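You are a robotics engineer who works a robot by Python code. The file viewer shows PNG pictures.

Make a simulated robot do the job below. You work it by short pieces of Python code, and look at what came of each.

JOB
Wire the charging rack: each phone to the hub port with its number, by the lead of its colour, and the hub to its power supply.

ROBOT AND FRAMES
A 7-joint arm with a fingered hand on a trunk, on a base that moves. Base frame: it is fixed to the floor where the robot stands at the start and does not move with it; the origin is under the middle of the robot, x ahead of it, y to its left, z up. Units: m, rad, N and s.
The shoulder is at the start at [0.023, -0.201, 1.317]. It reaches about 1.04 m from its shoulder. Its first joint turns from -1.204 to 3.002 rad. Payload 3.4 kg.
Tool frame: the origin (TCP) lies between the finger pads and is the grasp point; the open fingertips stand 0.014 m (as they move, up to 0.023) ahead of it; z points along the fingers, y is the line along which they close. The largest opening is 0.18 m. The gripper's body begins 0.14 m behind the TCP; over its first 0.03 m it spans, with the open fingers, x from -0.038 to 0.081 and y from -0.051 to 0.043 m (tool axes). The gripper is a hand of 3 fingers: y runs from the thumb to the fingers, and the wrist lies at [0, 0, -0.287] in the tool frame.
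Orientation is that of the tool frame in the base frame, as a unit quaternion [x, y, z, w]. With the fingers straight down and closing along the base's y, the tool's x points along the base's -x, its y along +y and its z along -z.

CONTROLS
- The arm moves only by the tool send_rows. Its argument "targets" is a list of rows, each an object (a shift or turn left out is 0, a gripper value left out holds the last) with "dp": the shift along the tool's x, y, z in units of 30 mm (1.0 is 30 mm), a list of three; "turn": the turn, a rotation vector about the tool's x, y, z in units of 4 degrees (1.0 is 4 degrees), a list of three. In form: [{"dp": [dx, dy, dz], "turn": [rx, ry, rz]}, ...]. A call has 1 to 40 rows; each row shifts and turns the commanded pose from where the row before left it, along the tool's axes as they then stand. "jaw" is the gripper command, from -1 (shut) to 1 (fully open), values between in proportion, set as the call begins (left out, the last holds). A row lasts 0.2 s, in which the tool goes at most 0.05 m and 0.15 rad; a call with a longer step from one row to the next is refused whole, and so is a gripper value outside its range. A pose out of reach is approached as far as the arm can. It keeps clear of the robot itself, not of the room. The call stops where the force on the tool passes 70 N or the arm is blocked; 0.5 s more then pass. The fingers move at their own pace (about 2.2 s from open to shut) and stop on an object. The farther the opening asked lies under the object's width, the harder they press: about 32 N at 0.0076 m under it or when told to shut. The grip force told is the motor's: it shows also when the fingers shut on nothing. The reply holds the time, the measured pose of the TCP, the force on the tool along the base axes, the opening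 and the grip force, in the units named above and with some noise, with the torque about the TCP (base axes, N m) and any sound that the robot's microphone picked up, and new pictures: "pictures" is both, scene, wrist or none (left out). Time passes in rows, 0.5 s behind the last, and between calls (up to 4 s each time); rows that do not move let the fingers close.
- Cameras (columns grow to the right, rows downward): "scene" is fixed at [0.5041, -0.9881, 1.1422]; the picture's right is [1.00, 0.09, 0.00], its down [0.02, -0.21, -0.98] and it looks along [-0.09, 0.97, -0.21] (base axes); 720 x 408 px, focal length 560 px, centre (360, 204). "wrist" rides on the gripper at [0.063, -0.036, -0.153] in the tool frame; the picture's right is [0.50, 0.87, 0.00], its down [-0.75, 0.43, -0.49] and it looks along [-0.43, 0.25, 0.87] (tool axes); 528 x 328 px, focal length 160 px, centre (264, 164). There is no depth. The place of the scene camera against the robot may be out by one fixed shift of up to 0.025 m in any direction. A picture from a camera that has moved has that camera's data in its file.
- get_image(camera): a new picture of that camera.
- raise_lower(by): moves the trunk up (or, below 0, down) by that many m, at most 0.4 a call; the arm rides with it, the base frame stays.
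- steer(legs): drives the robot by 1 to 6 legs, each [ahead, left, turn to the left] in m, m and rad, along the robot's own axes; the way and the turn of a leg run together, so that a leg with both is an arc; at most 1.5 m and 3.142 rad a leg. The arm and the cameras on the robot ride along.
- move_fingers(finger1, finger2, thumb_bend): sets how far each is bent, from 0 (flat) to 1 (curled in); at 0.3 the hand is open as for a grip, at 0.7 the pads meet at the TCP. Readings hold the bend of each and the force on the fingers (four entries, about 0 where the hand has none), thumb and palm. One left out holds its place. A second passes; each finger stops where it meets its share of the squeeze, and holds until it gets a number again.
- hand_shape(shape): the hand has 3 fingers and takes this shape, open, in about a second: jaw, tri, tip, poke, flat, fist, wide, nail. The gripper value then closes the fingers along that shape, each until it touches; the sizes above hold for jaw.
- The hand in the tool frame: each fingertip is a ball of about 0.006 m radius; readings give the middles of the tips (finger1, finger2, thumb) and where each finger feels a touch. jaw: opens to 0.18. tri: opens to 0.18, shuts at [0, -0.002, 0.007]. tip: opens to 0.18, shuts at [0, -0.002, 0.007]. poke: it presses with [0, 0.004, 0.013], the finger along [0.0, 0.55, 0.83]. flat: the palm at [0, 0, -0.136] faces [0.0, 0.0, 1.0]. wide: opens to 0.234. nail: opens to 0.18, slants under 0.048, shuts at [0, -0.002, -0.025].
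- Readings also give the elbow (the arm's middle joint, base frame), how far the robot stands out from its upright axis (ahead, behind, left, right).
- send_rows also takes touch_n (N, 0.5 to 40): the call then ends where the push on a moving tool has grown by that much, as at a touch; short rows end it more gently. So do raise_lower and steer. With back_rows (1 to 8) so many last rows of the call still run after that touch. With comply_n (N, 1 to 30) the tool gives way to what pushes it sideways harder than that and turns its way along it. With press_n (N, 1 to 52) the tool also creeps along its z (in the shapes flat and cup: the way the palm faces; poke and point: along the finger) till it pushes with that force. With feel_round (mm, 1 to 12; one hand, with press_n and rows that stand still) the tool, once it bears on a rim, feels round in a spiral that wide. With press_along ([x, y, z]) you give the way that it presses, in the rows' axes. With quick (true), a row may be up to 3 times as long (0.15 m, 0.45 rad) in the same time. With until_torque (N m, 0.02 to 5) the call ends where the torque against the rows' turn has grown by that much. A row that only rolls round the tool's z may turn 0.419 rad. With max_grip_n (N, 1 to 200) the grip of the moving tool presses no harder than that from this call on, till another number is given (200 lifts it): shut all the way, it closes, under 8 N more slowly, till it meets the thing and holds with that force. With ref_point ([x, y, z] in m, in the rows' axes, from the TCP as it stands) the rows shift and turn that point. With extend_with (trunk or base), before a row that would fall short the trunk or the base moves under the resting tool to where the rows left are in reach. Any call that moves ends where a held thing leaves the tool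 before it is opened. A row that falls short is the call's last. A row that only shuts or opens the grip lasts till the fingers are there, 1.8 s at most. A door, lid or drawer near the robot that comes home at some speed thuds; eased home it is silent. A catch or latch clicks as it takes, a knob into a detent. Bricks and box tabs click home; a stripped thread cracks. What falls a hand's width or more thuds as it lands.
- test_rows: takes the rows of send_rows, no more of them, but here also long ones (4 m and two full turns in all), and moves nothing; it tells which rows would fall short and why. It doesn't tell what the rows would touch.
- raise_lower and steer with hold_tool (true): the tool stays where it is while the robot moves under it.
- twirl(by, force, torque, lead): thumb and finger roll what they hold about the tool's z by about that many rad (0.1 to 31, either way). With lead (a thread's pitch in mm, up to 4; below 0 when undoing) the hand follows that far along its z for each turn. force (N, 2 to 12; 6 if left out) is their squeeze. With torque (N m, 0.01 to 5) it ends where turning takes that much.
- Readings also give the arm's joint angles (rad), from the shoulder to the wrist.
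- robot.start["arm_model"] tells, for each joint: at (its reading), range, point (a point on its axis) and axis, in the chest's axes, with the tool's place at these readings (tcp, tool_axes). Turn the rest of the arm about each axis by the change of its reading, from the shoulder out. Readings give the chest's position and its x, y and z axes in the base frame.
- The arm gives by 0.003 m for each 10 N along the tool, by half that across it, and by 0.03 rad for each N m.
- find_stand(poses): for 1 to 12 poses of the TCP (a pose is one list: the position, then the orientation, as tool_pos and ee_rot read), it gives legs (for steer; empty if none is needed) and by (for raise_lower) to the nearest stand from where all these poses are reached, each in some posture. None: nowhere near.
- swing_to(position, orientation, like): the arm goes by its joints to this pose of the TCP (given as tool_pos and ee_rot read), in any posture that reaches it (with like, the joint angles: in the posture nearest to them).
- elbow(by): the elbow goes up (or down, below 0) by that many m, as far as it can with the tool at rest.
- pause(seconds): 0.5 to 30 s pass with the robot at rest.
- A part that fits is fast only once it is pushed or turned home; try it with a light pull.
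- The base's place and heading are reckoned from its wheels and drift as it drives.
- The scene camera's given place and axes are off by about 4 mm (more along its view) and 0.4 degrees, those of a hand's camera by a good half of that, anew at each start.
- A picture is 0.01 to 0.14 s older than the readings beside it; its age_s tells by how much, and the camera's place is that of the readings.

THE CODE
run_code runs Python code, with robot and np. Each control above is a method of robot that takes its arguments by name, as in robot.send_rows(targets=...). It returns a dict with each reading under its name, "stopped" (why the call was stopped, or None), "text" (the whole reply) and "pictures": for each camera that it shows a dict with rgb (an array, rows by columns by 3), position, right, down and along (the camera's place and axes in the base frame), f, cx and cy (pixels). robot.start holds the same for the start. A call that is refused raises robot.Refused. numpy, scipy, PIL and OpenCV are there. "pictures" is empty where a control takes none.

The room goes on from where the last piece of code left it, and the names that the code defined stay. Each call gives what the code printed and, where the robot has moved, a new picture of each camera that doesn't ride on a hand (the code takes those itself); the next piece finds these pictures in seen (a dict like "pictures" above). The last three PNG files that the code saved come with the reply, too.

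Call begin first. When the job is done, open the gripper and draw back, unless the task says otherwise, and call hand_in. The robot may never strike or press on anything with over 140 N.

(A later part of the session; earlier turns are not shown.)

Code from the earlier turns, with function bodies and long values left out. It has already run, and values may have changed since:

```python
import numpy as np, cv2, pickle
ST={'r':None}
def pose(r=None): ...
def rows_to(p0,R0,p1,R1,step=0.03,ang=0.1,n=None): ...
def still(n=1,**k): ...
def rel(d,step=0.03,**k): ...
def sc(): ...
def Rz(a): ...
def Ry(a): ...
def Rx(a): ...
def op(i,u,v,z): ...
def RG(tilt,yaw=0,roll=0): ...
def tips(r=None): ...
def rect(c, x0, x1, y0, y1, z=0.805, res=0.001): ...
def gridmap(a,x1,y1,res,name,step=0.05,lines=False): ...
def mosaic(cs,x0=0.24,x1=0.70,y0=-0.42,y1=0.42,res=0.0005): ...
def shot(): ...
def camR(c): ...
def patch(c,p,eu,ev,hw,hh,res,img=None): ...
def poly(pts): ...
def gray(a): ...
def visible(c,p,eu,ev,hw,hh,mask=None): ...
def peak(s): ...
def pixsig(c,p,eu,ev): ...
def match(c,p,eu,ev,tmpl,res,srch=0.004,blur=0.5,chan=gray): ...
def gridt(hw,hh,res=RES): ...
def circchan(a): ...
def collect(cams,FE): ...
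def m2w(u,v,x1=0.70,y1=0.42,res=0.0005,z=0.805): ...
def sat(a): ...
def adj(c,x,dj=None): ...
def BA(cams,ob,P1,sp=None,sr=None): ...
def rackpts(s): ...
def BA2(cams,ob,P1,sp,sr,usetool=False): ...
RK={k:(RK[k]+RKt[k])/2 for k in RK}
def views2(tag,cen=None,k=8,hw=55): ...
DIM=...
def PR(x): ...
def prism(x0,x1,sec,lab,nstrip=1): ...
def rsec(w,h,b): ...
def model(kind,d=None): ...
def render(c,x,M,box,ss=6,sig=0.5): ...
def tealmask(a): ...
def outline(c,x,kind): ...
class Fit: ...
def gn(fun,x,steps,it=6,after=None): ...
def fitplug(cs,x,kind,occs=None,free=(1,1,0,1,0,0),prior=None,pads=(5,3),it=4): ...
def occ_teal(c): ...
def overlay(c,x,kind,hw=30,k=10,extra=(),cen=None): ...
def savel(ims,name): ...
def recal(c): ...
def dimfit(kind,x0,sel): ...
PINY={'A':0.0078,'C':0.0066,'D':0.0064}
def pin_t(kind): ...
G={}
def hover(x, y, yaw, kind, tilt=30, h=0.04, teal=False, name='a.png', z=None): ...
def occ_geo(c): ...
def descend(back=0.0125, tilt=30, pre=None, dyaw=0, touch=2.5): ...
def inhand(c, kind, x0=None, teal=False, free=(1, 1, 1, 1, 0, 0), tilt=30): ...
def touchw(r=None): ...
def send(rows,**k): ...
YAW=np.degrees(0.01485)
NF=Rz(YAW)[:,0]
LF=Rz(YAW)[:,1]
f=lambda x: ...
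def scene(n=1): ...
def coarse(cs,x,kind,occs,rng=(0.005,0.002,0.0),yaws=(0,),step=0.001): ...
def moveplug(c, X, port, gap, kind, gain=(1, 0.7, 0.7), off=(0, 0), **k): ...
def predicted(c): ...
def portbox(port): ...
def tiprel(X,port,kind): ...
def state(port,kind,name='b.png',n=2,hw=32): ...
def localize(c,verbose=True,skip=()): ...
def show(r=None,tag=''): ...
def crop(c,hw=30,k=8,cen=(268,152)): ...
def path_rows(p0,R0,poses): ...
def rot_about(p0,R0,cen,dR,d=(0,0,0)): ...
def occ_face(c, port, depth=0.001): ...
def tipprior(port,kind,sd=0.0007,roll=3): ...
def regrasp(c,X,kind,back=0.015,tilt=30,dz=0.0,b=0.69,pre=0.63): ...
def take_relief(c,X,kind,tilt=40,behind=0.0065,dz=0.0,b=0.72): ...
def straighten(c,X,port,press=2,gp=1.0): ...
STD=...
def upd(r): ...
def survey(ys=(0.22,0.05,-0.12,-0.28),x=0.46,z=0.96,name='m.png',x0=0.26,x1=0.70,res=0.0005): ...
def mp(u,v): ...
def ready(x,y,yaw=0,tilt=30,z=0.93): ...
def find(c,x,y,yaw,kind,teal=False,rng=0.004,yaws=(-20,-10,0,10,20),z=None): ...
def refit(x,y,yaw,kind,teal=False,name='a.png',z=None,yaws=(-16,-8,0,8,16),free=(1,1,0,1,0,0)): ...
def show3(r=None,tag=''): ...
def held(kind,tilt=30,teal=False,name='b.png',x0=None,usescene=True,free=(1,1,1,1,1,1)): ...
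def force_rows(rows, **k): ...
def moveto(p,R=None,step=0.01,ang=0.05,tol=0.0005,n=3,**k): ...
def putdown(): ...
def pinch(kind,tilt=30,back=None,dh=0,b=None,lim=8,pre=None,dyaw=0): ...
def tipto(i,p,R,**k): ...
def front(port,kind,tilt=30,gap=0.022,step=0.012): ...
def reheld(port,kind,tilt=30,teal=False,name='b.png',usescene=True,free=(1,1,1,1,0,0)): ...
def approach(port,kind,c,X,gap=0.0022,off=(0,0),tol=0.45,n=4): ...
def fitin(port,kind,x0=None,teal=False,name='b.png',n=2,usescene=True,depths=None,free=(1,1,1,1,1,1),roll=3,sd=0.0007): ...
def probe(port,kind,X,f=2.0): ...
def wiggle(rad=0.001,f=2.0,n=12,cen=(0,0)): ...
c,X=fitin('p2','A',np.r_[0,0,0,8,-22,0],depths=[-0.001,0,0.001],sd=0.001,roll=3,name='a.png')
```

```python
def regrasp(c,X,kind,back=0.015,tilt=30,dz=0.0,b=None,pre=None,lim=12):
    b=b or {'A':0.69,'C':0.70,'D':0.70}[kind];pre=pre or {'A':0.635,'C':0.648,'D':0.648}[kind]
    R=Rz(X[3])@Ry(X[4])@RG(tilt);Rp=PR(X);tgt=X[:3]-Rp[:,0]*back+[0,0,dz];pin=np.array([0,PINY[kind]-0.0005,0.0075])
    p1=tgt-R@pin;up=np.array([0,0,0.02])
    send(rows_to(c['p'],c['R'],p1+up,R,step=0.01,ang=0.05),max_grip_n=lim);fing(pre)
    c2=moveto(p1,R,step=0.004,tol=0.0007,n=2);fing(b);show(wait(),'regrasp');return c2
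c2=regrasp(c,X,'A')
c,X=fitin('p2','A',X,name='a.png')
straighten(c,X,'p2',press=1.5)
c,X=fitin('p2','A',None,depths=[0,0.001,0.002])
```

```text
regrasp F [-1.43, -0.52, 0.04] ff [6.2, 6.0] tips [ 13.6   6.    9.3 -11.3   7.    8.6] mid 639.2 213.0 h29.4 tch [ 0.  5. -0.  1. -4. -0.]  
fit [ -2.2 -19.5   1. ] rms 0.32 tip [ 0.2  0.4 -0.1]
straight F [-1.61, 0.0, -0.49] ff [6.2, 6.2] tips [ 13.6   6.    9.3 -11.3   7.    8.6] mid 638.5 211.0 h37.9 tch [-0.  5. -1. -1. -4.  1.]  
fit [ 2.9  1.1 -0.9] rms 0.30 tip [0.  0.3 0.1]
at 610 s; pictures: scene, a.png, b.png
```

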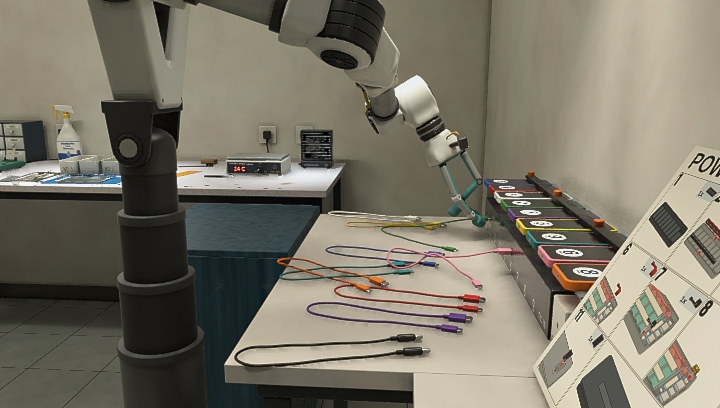

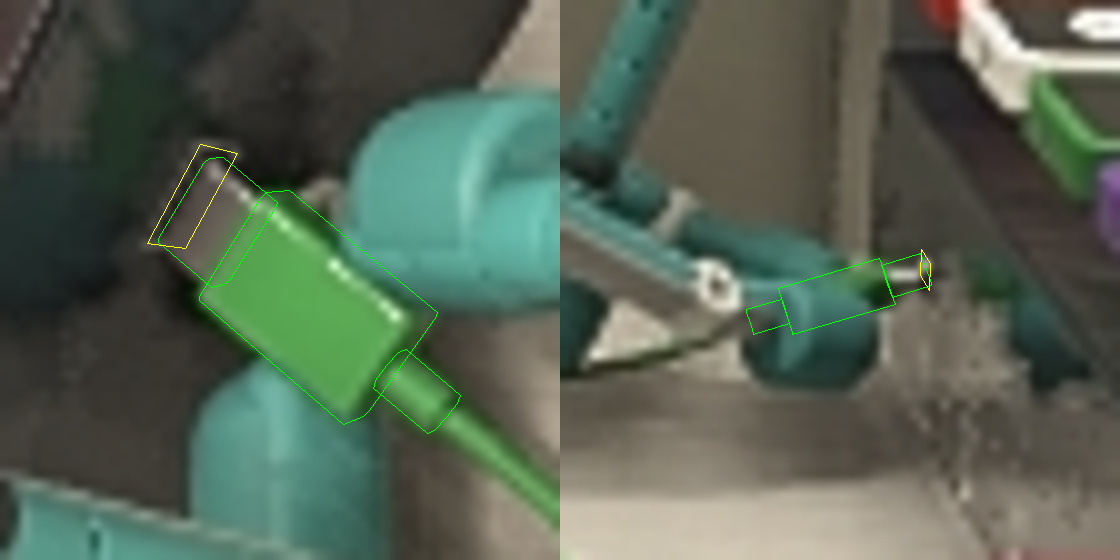

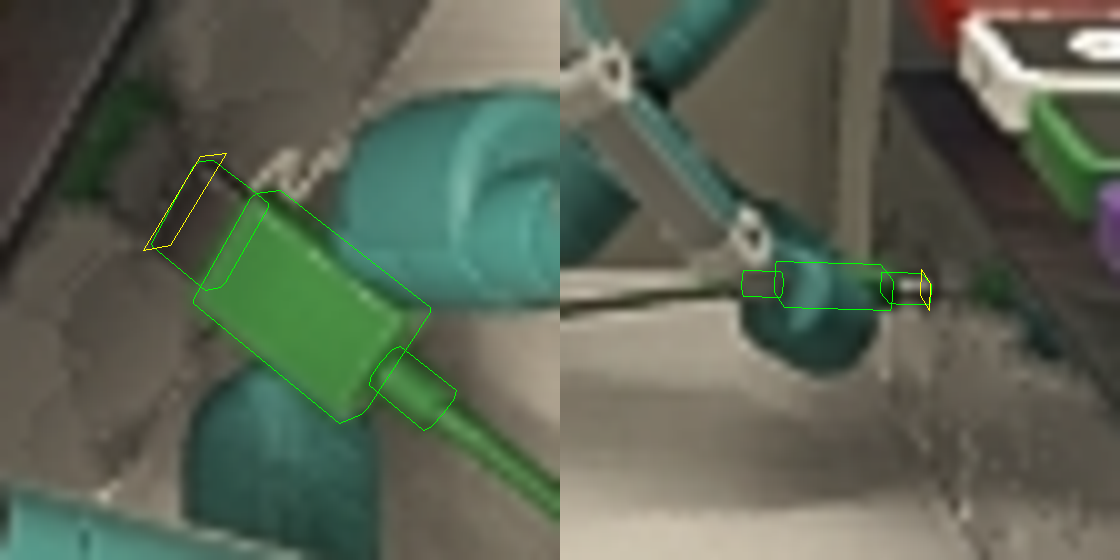

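```python
def pushto(f,n=8,up=0.00025,step=0.001):
    for i in range(n):
        rel(NF*step+[0,0,up],step=step);r=wait()
        if r['mean force'][0]<-f: break
    show(r,'push%d'%(i+1))
pushto(4.5)
c,X=fitin('p2','A',None,depths=[0,0.001,0.002,0.003])
```

```text
push5 F [-4.57, -0.35, -0.16] ff [6.5, 6.3] tips [ 13.5   7.8   9.7 -11.4   9.2   9.4] mid 640.7 211.3 h37.3 tch [ 0.  5. -0. -1. -5.  1.]  
fit [ 3.6  2.2 -0.3] rms 0.31 tip [0.8 0.  0.1]
at 616 s; pictures: scene, b.png
```

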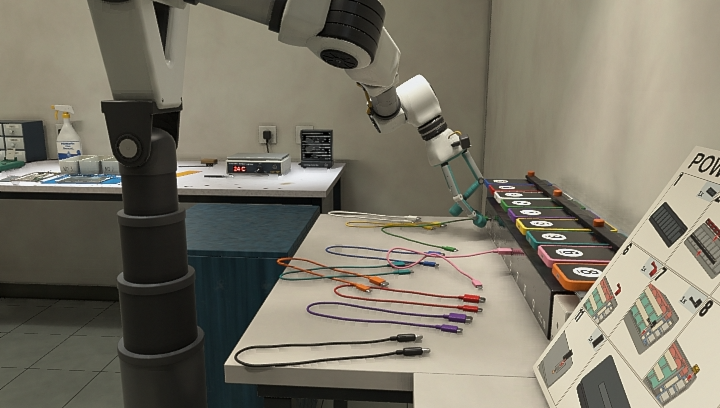

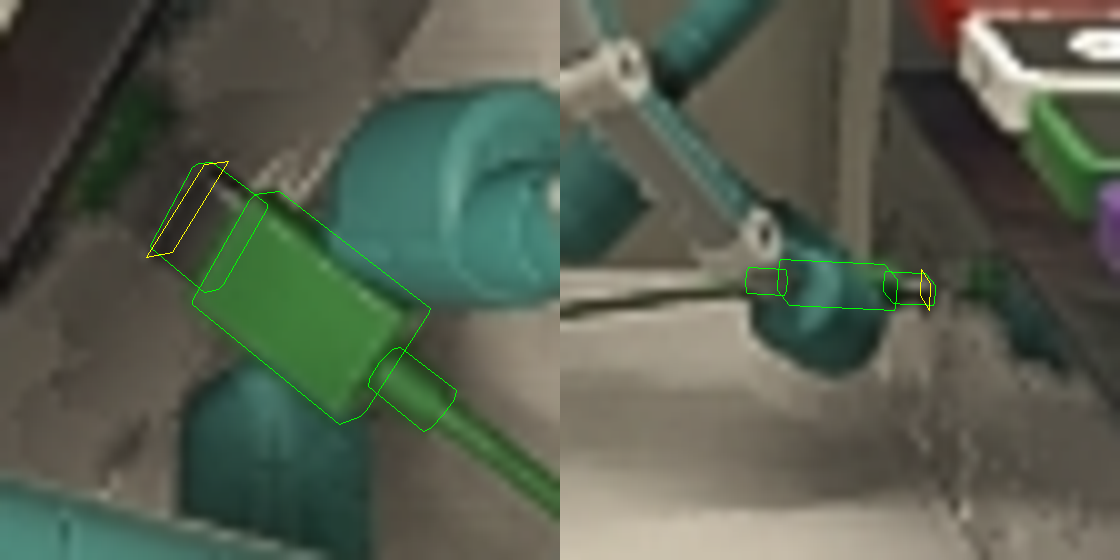

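```python
def rock(port,f=4.5,yaw=(-3,),roll=4):
    p0,R0=pose();cen=RK[port];seq=[(yaw[0]/2,0),(yaw[0],0),(yaw[0],roll/2),(yaw[0],roll),(yaw[0],roll),(yaw[0],roll/2),(yaw[0],0),(yaw[0],-roll/2),(yaw[0],-roll),(yaw[0],-roll),(yaw[0],-roll/2),(yaw[0],0),(yaw[0],0)]
    r=send(path_rows(p0,R0,[rot_about(p0,R0,cen,Rz(a)@Rx(b)) for a,b in seq]),press_n=f,press_along=list(R0.T@NF));show(wait(),'rock')
rock('p2')
c,X=fitin('p2','A',None,depths=[0,0.001,0.002,0.003])
```

```text
rock F [-4.08, -0.14, -0.38] ff [6.3, 6.0] tips [ 13.5   7.8   9.7 -11.4   9.2   9.4] mid 640.1 211.9 h37.3 tch [ 1.  5. -0.  0. -5.  0.]  
fit [ 0.8  2.  -0.2] rms 0.32 tip [ 1.2 -0.1 -0.2]
at 619 s; pictures: scene, b.png
```

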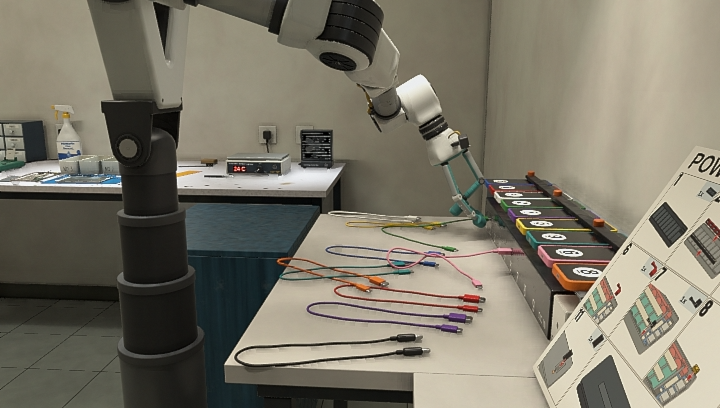

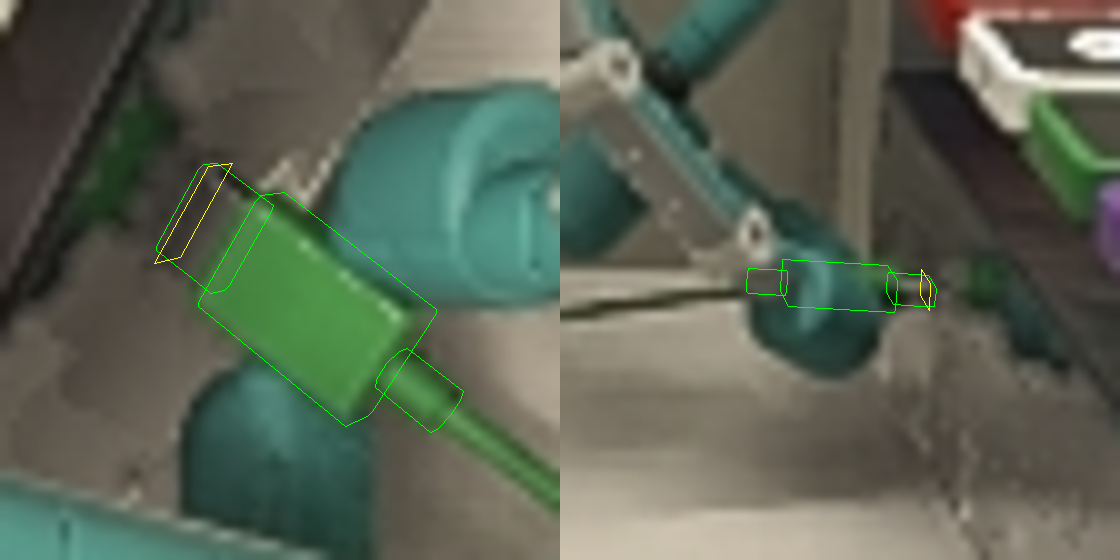

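```python
def letgo():
    fing(0.61);rel([-0.006,0,0.012],step=0.004);rel([-0.006,0,0.012],step=0.006);fing(0.6);still(1)
def take_relief(c,X,kind,tilt=40,behind=0.0065,dz=0.0,b=0.72,lim=12,maxtilt=52):
    pit=max(X[4],tilt-maxtilt)
    R=Rz(X[3])@Ry(pit)@RG(tilt);Rp=PR(X);tgt=X[:3]-Rp[:,0]*(DIM[kind]['L']+behind)+[0,0,dz];pin=np.array([0,0.004,0.0075])
    p1=tgt-R@pin;up=np.array([0,0,0.02])
    send(rows_to(c['p'],c['R'],p1+up,R,step=0.01,ang=0.05),max_grip_n=lim);fing(0.655)
    c2=moveto(p1,R,step=0.004,tol=0.0007,n=2);fing(b);show(wait(),'relief');return c2
letgo()
c,X=fitin('p2','A',np.r_[0,0,0,0,-8,0],depths=[0,0.001,0.002],name='a.png')
c2=take_relief(c,X,'A')
c,X=fitin('p2','A',X)
```

```text
fit [0.2 0.3 0.9] rms 0.37 tip [ 1.7 -0.  -0. ]
relief F [-2.78, -0.43, 0.01] ff [7.6, 6.1] tips [ 5.   3.6  5.5 -5.7  2.9  5.2] mid 623.7 213.0 h42.4 tch [ 4.  2. -5.  3. -3. -7.]  
fit [ 0.9 -2.9  1.5] rms 0.37 tip [2.1 0.2 0.1]
at 630 s; pictures: scene, a.png, b.png
```

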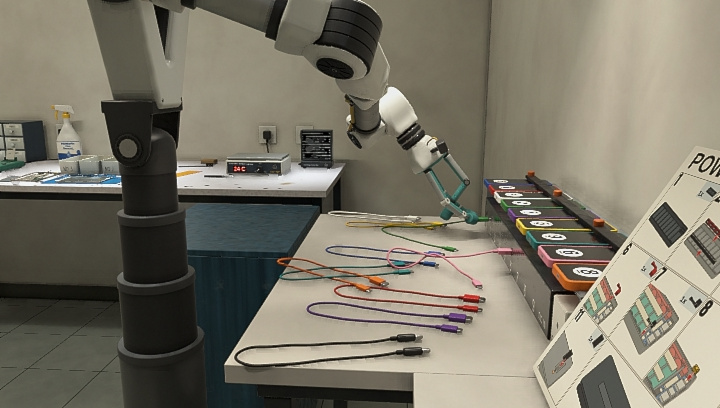

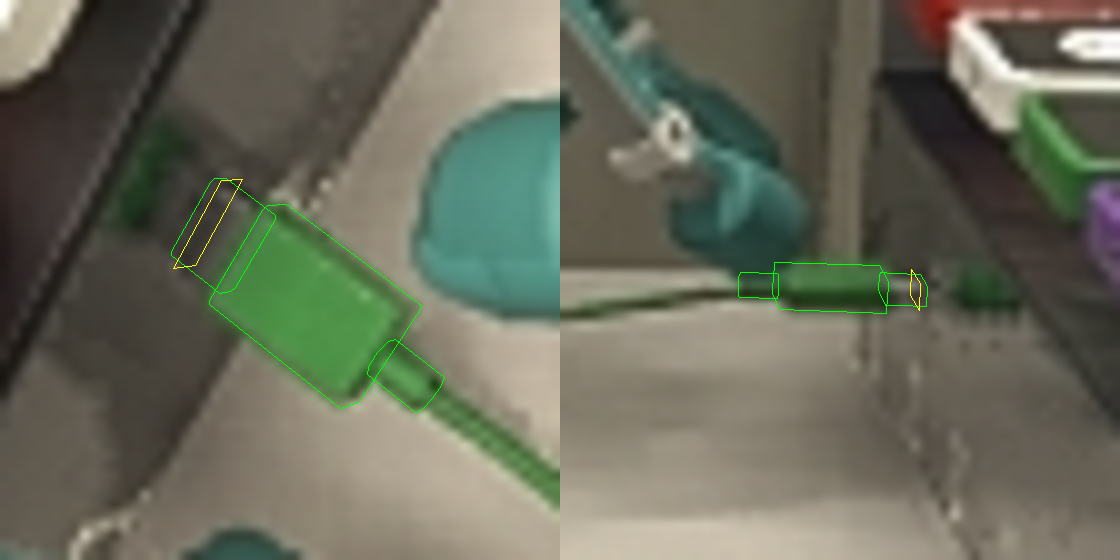

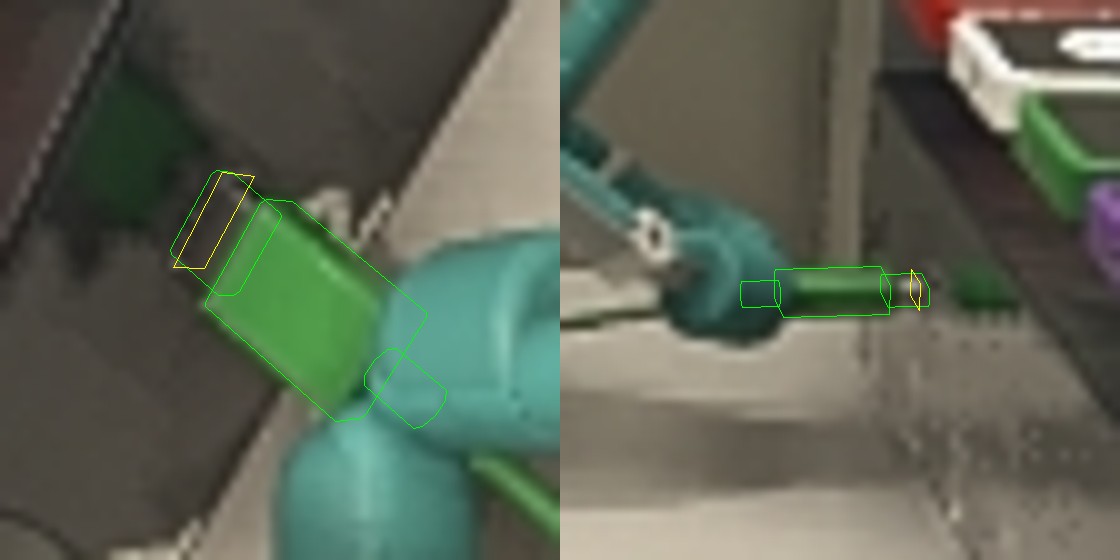

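```python
def shove(port,kind,X,fmax=18,teal=False,rounds=7,upk=0.00042,usescene=True,home=None,name='b.png'):
    l=DIM[kind]['l'];home=home or (l-1.3e-3)*1000;arm=DIM[kind]['L']+l;F=-ST['r'].get('mean force',ST['r']['force'])[0]
    for k in range(rounds):
        dy=np.clip(np.radians(X[3]-YAW)*arm,-0.003,0.003)*0.8;dz=np.clip(-np.radians(X[4])*arm,-0.002,0.002)*0.7
        if abs(dy)>0.0006 or abs(dz)>0.0006: rel(LF*dy+[0,0,dz],step=0.0007);wait()
        F0=F;up=0.0003
        for i in range(3):
            rel(NF*0.0012+[0,0,up],step=0.0012);r=wait();Fn=-r['mean force'][0];up=np.clip(upk*(Fn-F),0,0.0008);F=Fn
            if F>fmax or F-F0>4: break
        show(r,'r%d'%k)
        d=tiprel(X,port,kind)[0]/1000
        c,X=fitin(port,kind,X,teal=teal,n=1,usescene=usescene,depths=np.arange(max(0,d-0.001),l+0.0004,0.001),name=name)
        if F>fmax or min(r['finger forces'][:2])<1: break
        if F>fmax-3 and tiprel(X,port,kind)[0]>home: break
    return c,X
c,X=shove('p2','A',X,rounds=3)
```

```text
r0 F [-7.13, -0.2, 0.05] ff [10.4, 7.5] tips [ 4.8  5.7  6.1 -4.4  4.4  6.1] mid 625.1 213.7 h42.8 tch [ 4.  1. -4.  2. -2. -6.]  
fit [ 0.8 -1.2  1.6] rms 0.35 tip [ 2.6  0.4 -0.1]
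r1 F [-8.87, -0.67, 0.13] ff [9.6, 8.2] tips [ 6.   6.3  5.8 -5.1  7.1  5.4] mid 625.0 213.0 h43.2 tch [ 5.  2. -5.  5. -3. -6.]  
fit [ 0.1 -3.1  1.4] rms 0.36 tip [3.3 0.2 0. ]
   >> heard: snap
r2 F [-8.14, 0.08, 0.2] ff [7.9, 7.0] tips [ 6.1  8.   7.5 -4.   7.8  6.2] mid 628.9 212.6 h43.0 tch [ 4.  1. -3.  5. -1. -5.]  
fit [ 0.1 -2.   1. ] rms 0.31 tip [ 8.7 -0.   0.3]
at 642 s; pictures: scene, b.png
```

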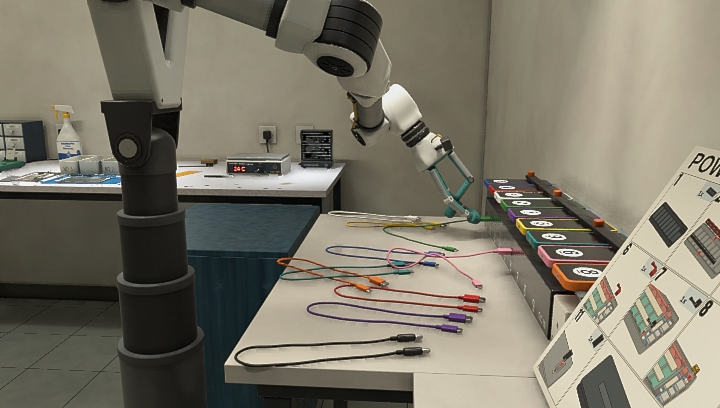

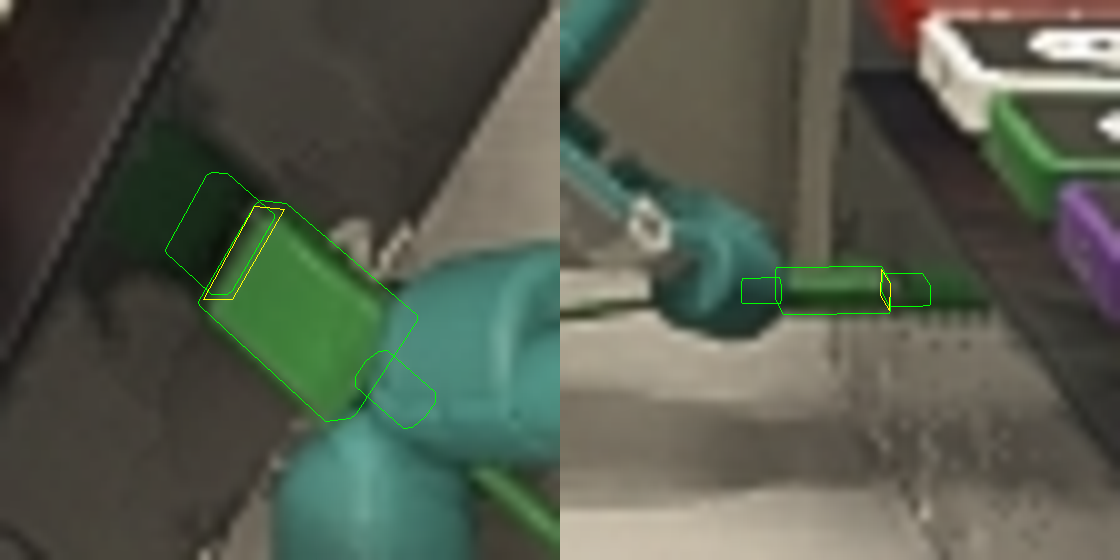

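```python
def finish(port,kind,teal=False,f=12,name='b.png',usescene=True):
    pushto(f,up=0.0005,step=0.0012,n=6)
    F=-ST['r']['mean force'][0];rel(-NF*0.001*max(0,F-5)*0.8+[0,0,-0.0004*max(0,F-5)],step=0.002)
    fing(0.62);rel([-0.004,0,0.012],step=0.004);rel([0,0,0.02],step=0.008);fing(0.6);still(1)
    return fitin(port,kind,None,teal=teal,depths=[DIM[kind]['l']-0.002,DIM[kind]['l']-0.001,DIM[kind]['l']],name=name,usescene=usescene)
finish('p2','A')
cs=survey(ys=(0.25,0.08),x0=0.28)
```

```text
push5 F [-13.45, -0.7, 1.15] ff [11.7, 10.3] tips [ 6.   9.3  7.  -4.5  8.4  6.5] mid 631.1 212.9 h46.1 tch [ 4.  0. -4.  4. -0. -6.]  
fit [1.9 0.7 0.5] rms 0.45 tip [ 7.6  0.3 -0.3]
at 665 s; pictures: scene, b.png, m.png
```

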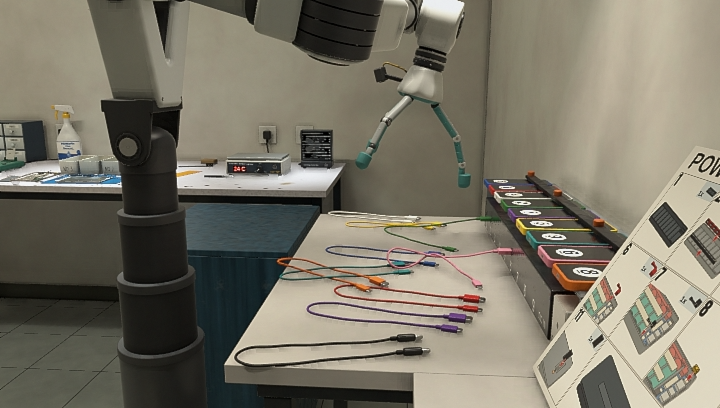

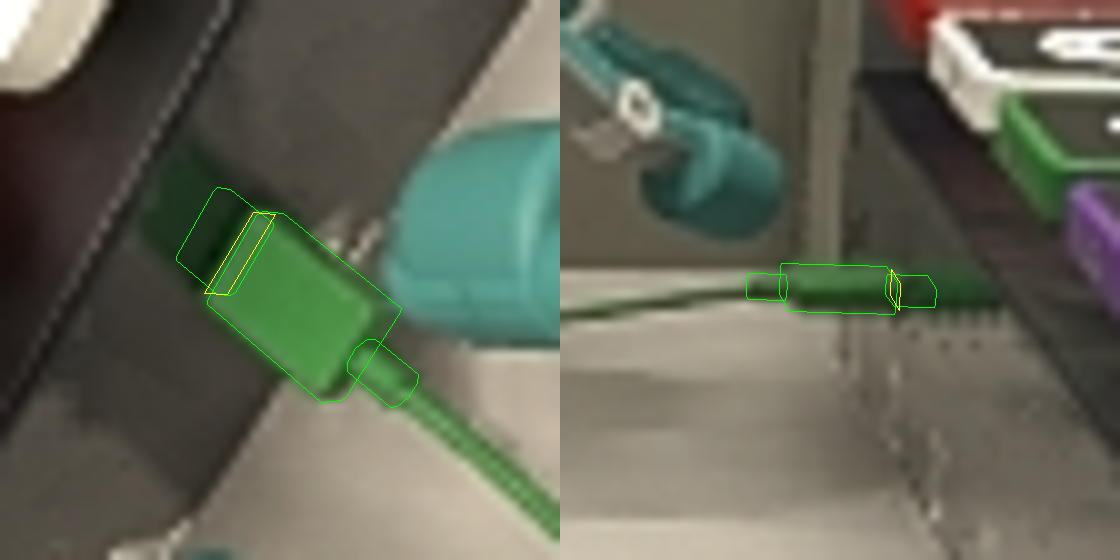

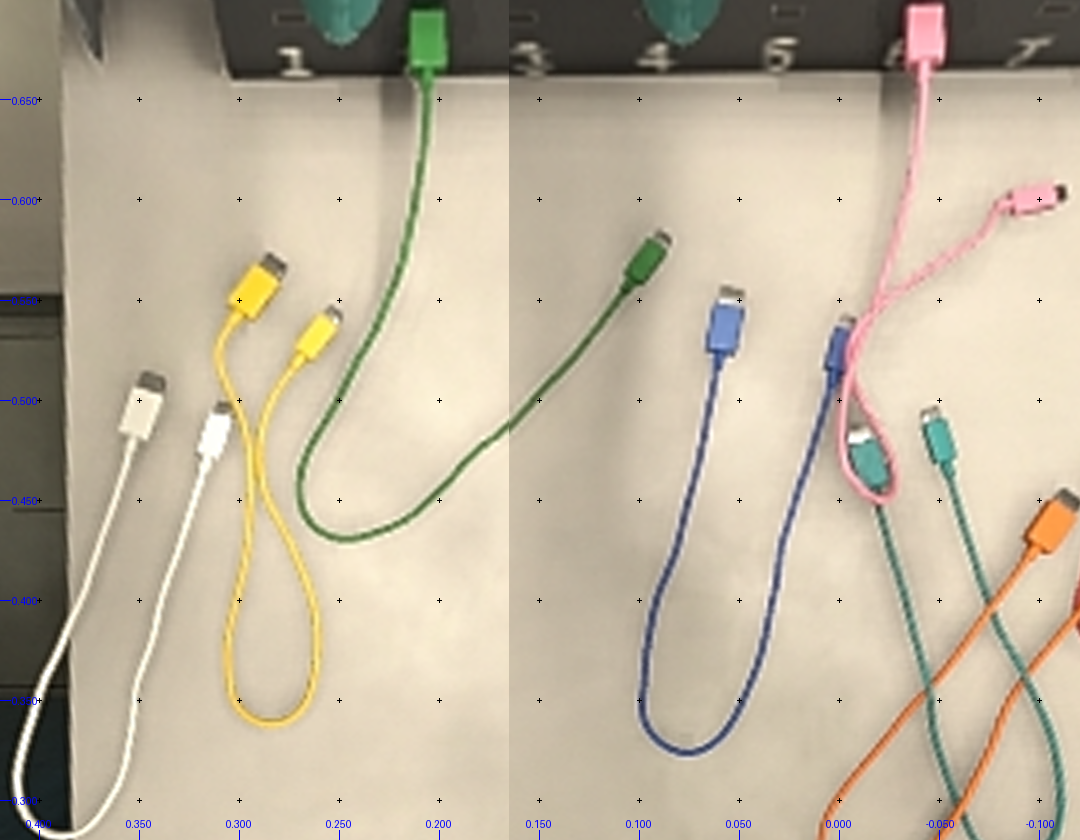

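```python
ready(0.52,0.057,-5,30,z=0.90)
X=hover(0.536,0.057,-6,'A')
pinch('A',lim=10,back=0.014)
rel([0,0,0.04],step=0.008)
front('p3','A')
c,Xh=held('A')
```

```text
plug [  0.5454   0.0567   0.8048 -11.4086   0.       0.    ] rms 0.54 mid [0.5343 0.0589 0.8048] joints [1.403, 0.246, -2.08, 1.948, 0.679, -1.375, -1.051]
err [ 0.2 -1.1 -1.5]
pre F [-0.19, 0.48, -0.2] ff [0.0, 0.1] tips [ 13.9   8.7   7.  -14.7   9.5   7.4] mid 529.0 58.7 h9.1 tch [nan nan nan nan nan nan]  
closed F [0.73, -0.04, 2.63] ff [6.0, 6.3] tips [ 9.1  4.1  8.  -9.5  4.2  7.6] mid 535.0 59.0 h11.8 tch [ 1.  1. -8.  0. -2. -9.]  
front F [-0.48, 0.15, -0.1] ff [5.9, 5.9] tips [ 10.5   6.3   8.3 -10.    5.6   7.9] mid 620.5 153.7 h47.8 tch [ 1.  2. -6.  1. -1. -8.]  
held [ 0.6353  0.1549  0.8402  1.2165 -2.6198 -2.4253] rel ang [ 0.4 -2.5 -2.6] rms 0.47 pinch in plug [-14.   -1.3  10. ]
at 688 s; pictures: scene, a.png, b.png
```

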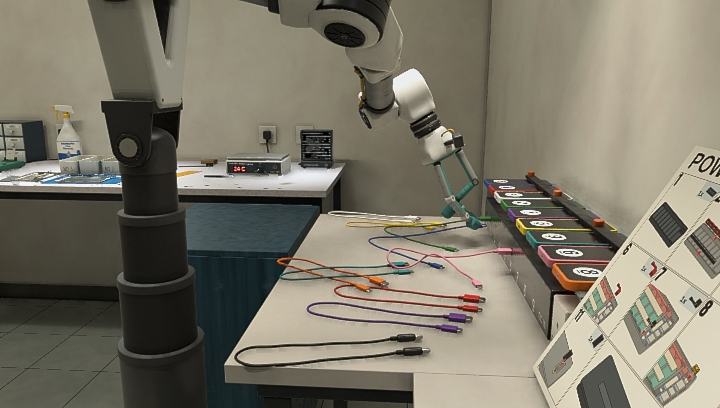

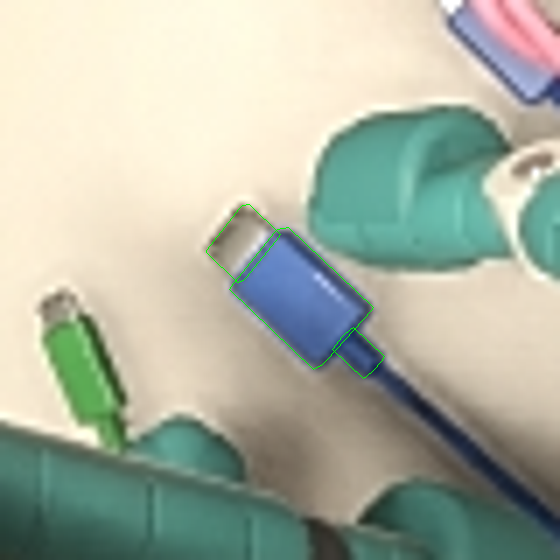

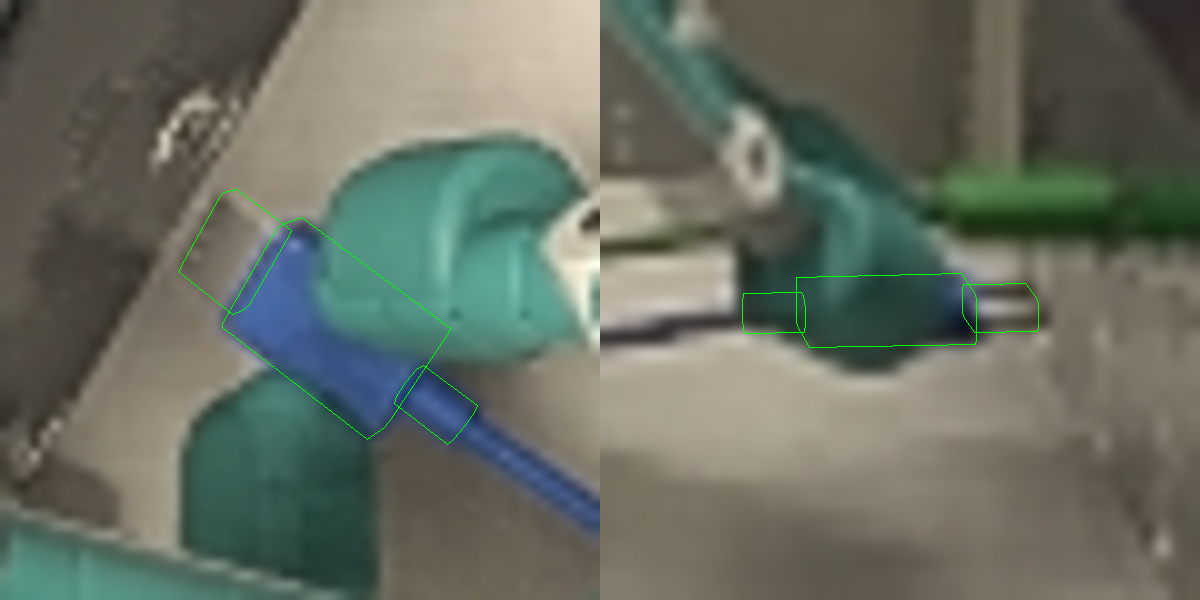

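```python
def enter(port,kind,c,Xh,teal=False,usescene=True,f=2.0,off=(0,0)):
    moveplug(c,Xh,port,0.006,kind);show(wait())
    c,X=reheld(port,kind,teal=teal,name='a.png',usescene=usescene)
    c,X=approach(port,kind,c,X,tol=0.6,off=off)
    probe(port,kind,X,f)
    c=localize(look(),False);Xp=predicted(c);print('pred',tiprel(Xp,port,kind))
    return fitin(port,kind,Xp-[0.001,0,0,0,0,0],teal=teal,sd=0.0015,usescene=usescene)
c,X=enter('p3','A',c,Xh)
```

```text
F [0.2, 0.08, -0.2] ff [5.9, 5.8] tips [ 10.5   6.3   8.3 -10.    5.6   7.9] mid 633.1 149.9 h49.5 tch [ 1.  3. -7.  0. -2. -8.]  
pred [-6.1 -1.5 -0.8] fit [-6.3 -2.   0.2] [ 1.  -0.3 -0.9] rms 0.43
appr [-2.5 -0.4 -0.2]
touch F [-0.47, 0.25, 0.29] ff [6.1, 6.1] tips [ 10.    6.9   9.  -10.2   6.8   9.6] mid 640.8 151.9 h47.7 tch [ 0.  3. -6. -0. -2. -6.]  
more F [-1.42, 0.5, 0.39] ff [6.2, 6.4] tips [ 10.    6.9   9.  -10.2   6.8   9.6] mid 641.3 151.5 h47.7 tch [-0.  3. -6. -1. -2. -7.]  
more F [-2.59, -0.13, 0.14] ff [6.2, 6.1] tips [ 10.    6.9   9.  -10.2   6.8   9.6] mid 641.6 151.1 h47.6 tch [ 0.  2. -7. -0. -2. -7.]  
no marks
pred [ 1.768  -0.041   0.9361]
no marks
fit [2.9 1.2 0.7] rms 0.39 tip [-0.2  0.5 -0.1]
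at 697 s; pictures: scene, a.png, b.png
```

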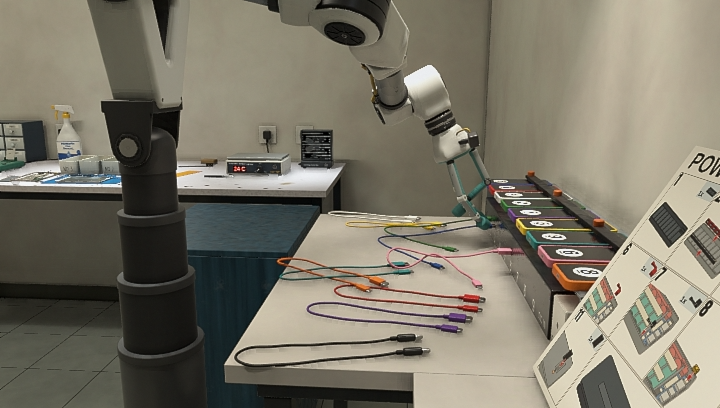

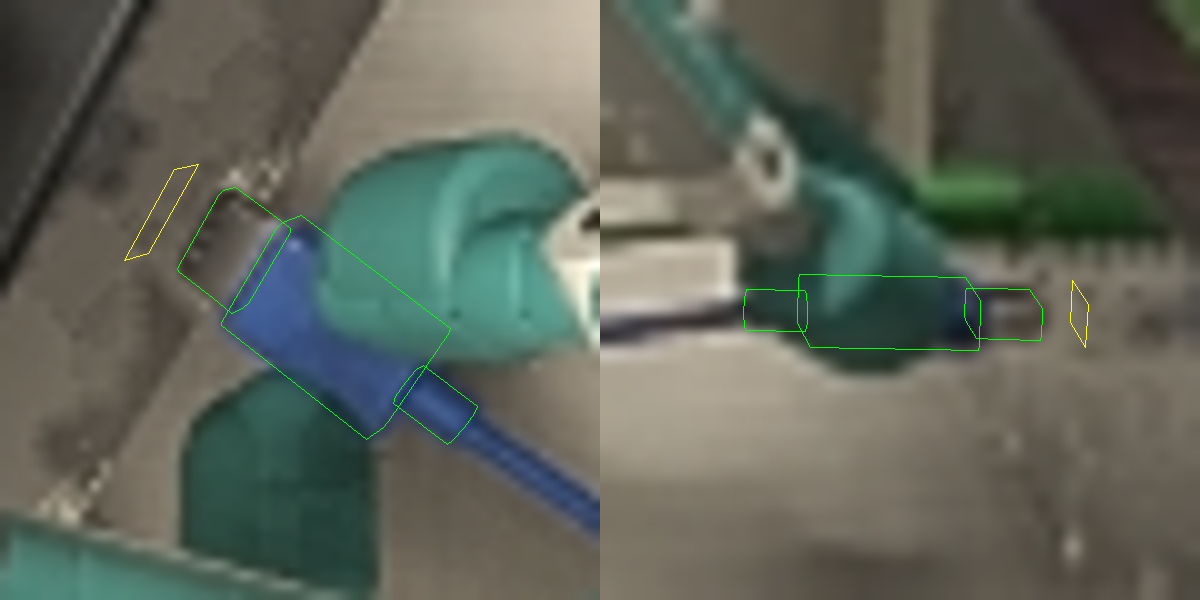

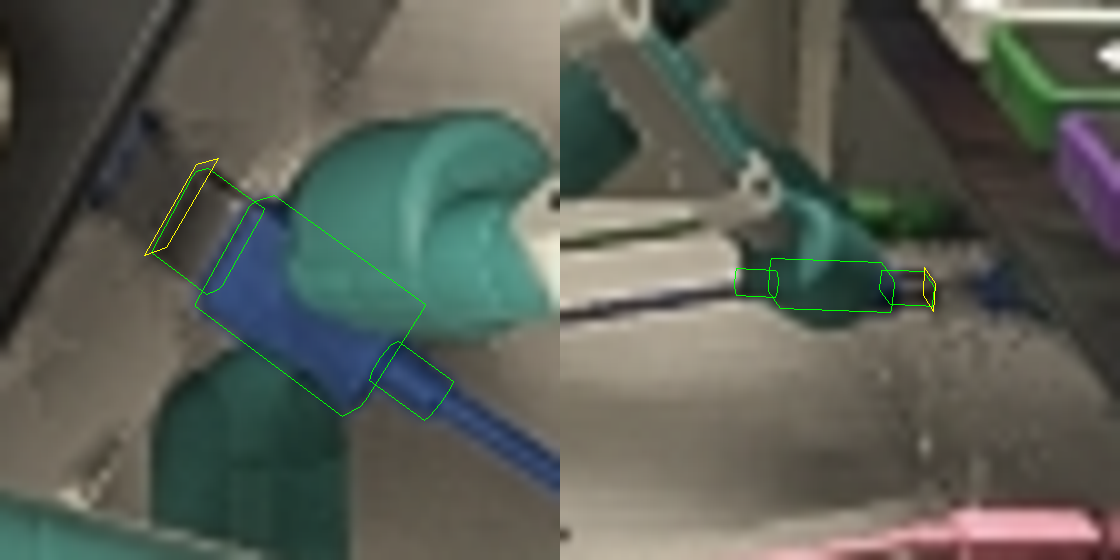

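```python
rock('p3',f=1.8,yaw=(-2,),roll=3)
letgo()
c,X=fitin('p3','A',np.r_[0,0,0,0,-12,0],depths=[0,0.001,0.002],name='a.png')
```

```text
rock F [-1.27, -0.15, -0.15] ff [6.0, 6.0] tips [10.   6.9  9.  -9.8  8.2  9.5] mid 640.8 151.0 h48.2 tch [-0.  3. -7.  0. -2. -7.]  
fit [  1.2 -16.9  -0.3] rms 0.42 tip [ 0.9 -0.3  0.3]
at 704 s; pictures: scene, a.png
```

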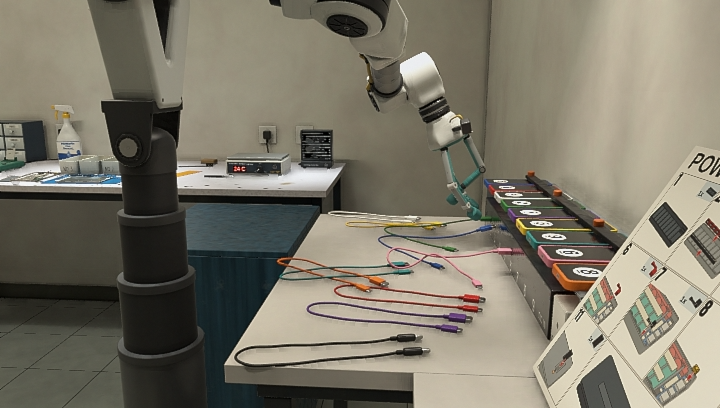

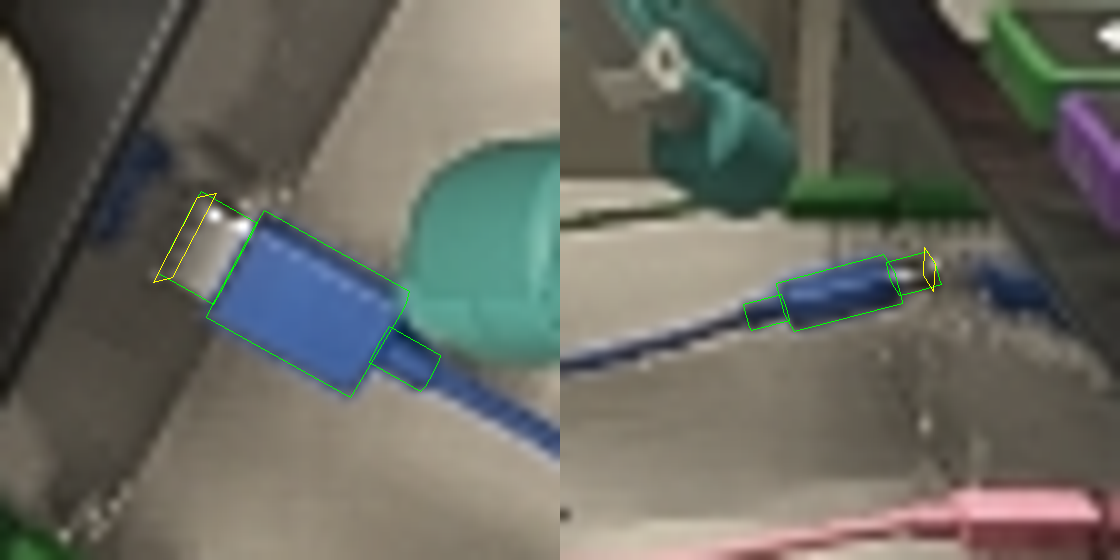

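```python
c2=take_relief(c,X,'A',dz=-0.001,maxtilt=55)
c,X=fitin('p3','A',X,name='a.png')
straighten(c,X,'p3',press=2.5)
c,X=fitin('p3','A',None,depths=[0,0.001,0.002])
```

```text
relief F [-2.38, -0.13, 0.1] ff [5.7, 5.5] tips [ 6.9  3.6  5.8 -5.7  4.   5.8] mid 625.9 150.6 h29.2 tch [ 5.  0. -1.  6. -0. -2.]  
fit [  1.8 -20.    0.9] rms 0.39 tip [ 0.8  0.2 -0.2]
straight F [0.07, 0.4, -0.18] ff [4.3, 5.0] tips [ 5.   0.9  4.3 -5.9 -0.7  5. ] mid 624.2 152.0 h44.0 tch [ 1.  3. -6.  2. -3. -6.]  
fit [2.7 2.3 1.7] rms 0.50 tip [0.1 0.1 0.6]
at 715 s; pictures: scene, a.png, b.png
```

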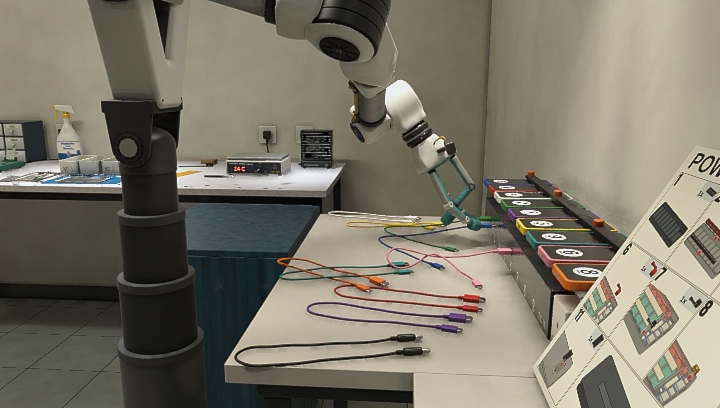

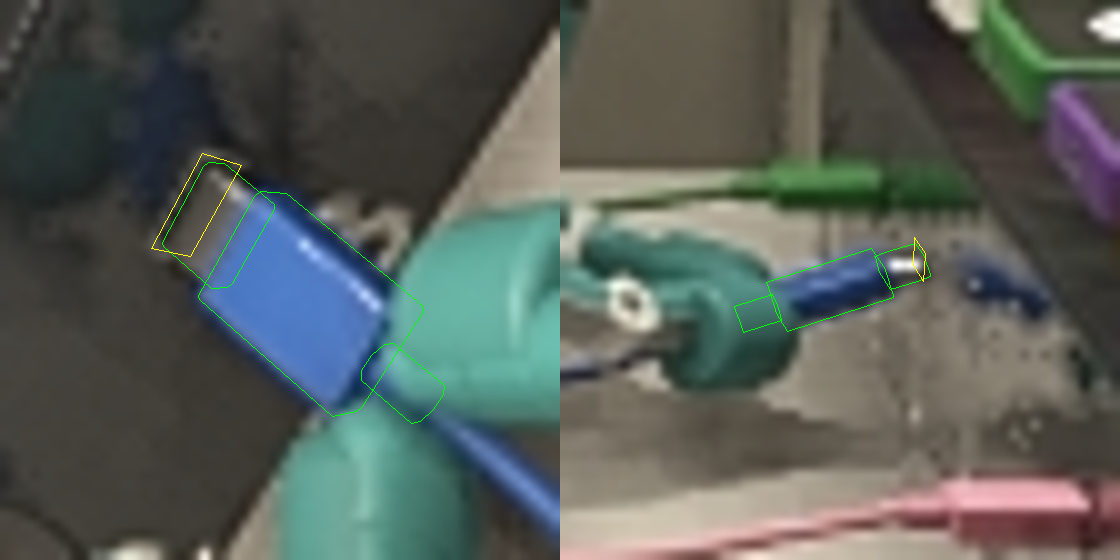

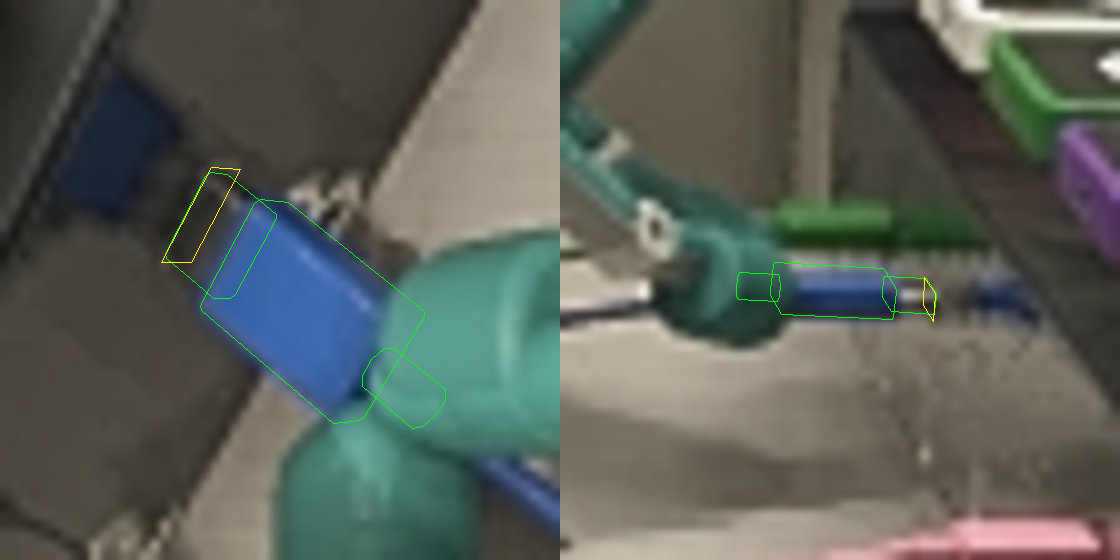

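```python
HEARD=[]
def upd(r):
    if r is not None and 'tool_pos' in r:
        ST['r']=r
        for l in r['text'].split('\n'):
            if l.strip() and l.split(':')[0] not in STD and 'as much as was asked' not in l and not l.startswith('stopped'): print('   >>',l);HEARD.append(l)
    return r
def shove(port,kind,X,fmax=16,teal=False,rounds=7,upk=0.0004,usescene=True,name='b.png'):
    l=DIM[kind]['l'];arm=DIM[kind]['L']+l;F=-ST['r'].get('mean force',ST['r']['force'])[0];n0=len(HEARD);snap=lambda:any('snap' in h or 'click' in h for h in HEARD[n0:])
    for k in range(rounds):
        dy=np.clip(np.radians(X[3]-YAW)*arm,-0.003,0.003)*0.8;dz=np.clip(-np.radians(X[4])*arm,-0.002,0.002)*0.7
        if abs(dy)>0.0006 or abs(dz)>0.0006: rel(LF*dy+[0,0,dz],step=0.0007);wait()
        F0=F;up=0.0003
        for i in range(3):
            if snap(): break
            rel(NF*0.0012+[0,0,up],step=0.0012);r=wait();Fn=-r['mean force'][0];up=np.clip(upk*(Fn-F),0,0.0008);F=Fn
            if F>fmax or F-F0>4: break
        r=ST['r'];show(r,'r%d'%k)
        d=tiprel(X,port,kind)[0]/1000
        c,X=fitin(port,kind,X,teal=teal,n=1,usescene=usescene,depths=np.arange(max(0,d-0.001),l+0.0004,0.001),name=name)
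        if F>fmax or min(r['finger forces'][:2])<1 or snap(): break
        if abs(X[3]-YAW)>14 or abs(X[4])>14: print('askew');break
    G['snap']=snap();return c,X
c,X=shove('p3','A',X,rounds=6)
```

```text
r0 F [-4.97, -0.06, -0.1] ff [5.4, 7.8] tips [ 4.9  2.1  5.  -5.6  2.   4.8] mid 625.8 154.3 h44.7 tch [ 2.  2. -5.  3. -3. -6.]  
fit [1.5 1.9 1.8] rms 0.50 tip [0.3 0.1 0.7]
r1 F [-8.04, -0.73, 0.54] ff [7.1, 9.7] tips [ 4.8  5.3  5.  -4.9  4.   5.2] mid 624.4 152.9 h41.4 tch [ 4.  2. -5.  3. -1. -6.]  
fit [-1.1 -2.9  1. ] rms 0.46 tip [ 1.4  0.2 -0.2]
r2 F [-9.23, 0.5, 0.21] ff [6.6, 9.8] tips [ 4.3  5.5  5.2 -6.4  5.   6.1] mid 626.5 154.0 h43.2 tch [ 4.  1. -6.  4. -1. -5.]  
fit [-2.7 -3.5  1.6] rms 0.46 tip [3.2 0.1 0. ]
r3 F [-11.35, 1.28, 0.77] ff [6.9, 11.0] tips [ 3.9  7.3  4.9 -7.4  6.3  6.3] mid 627.0 154.3 h42.7 tch [ 6.  1. -5.  5.  0. -5.]  
fit [-0.9 -1.   0.4] rms 0.40 tip [ 4.8 -0.1  0. ]
   >> heard: snap
r4 F [-8.25, 0.54, 0.02] ff [4.5, 8.6] tips [ 4.1  5.2  4.9 -7.4  6.3  6.3] mid 631.6 152.8 h45.9 tch [ 2.  2. -6.  4. -1. -4.]  
fit [0.2 1.5 2.4] rms 0.42 tip [ 9.7 -0.2  0.7]
at 735 s; pictures: scene, b.png
```

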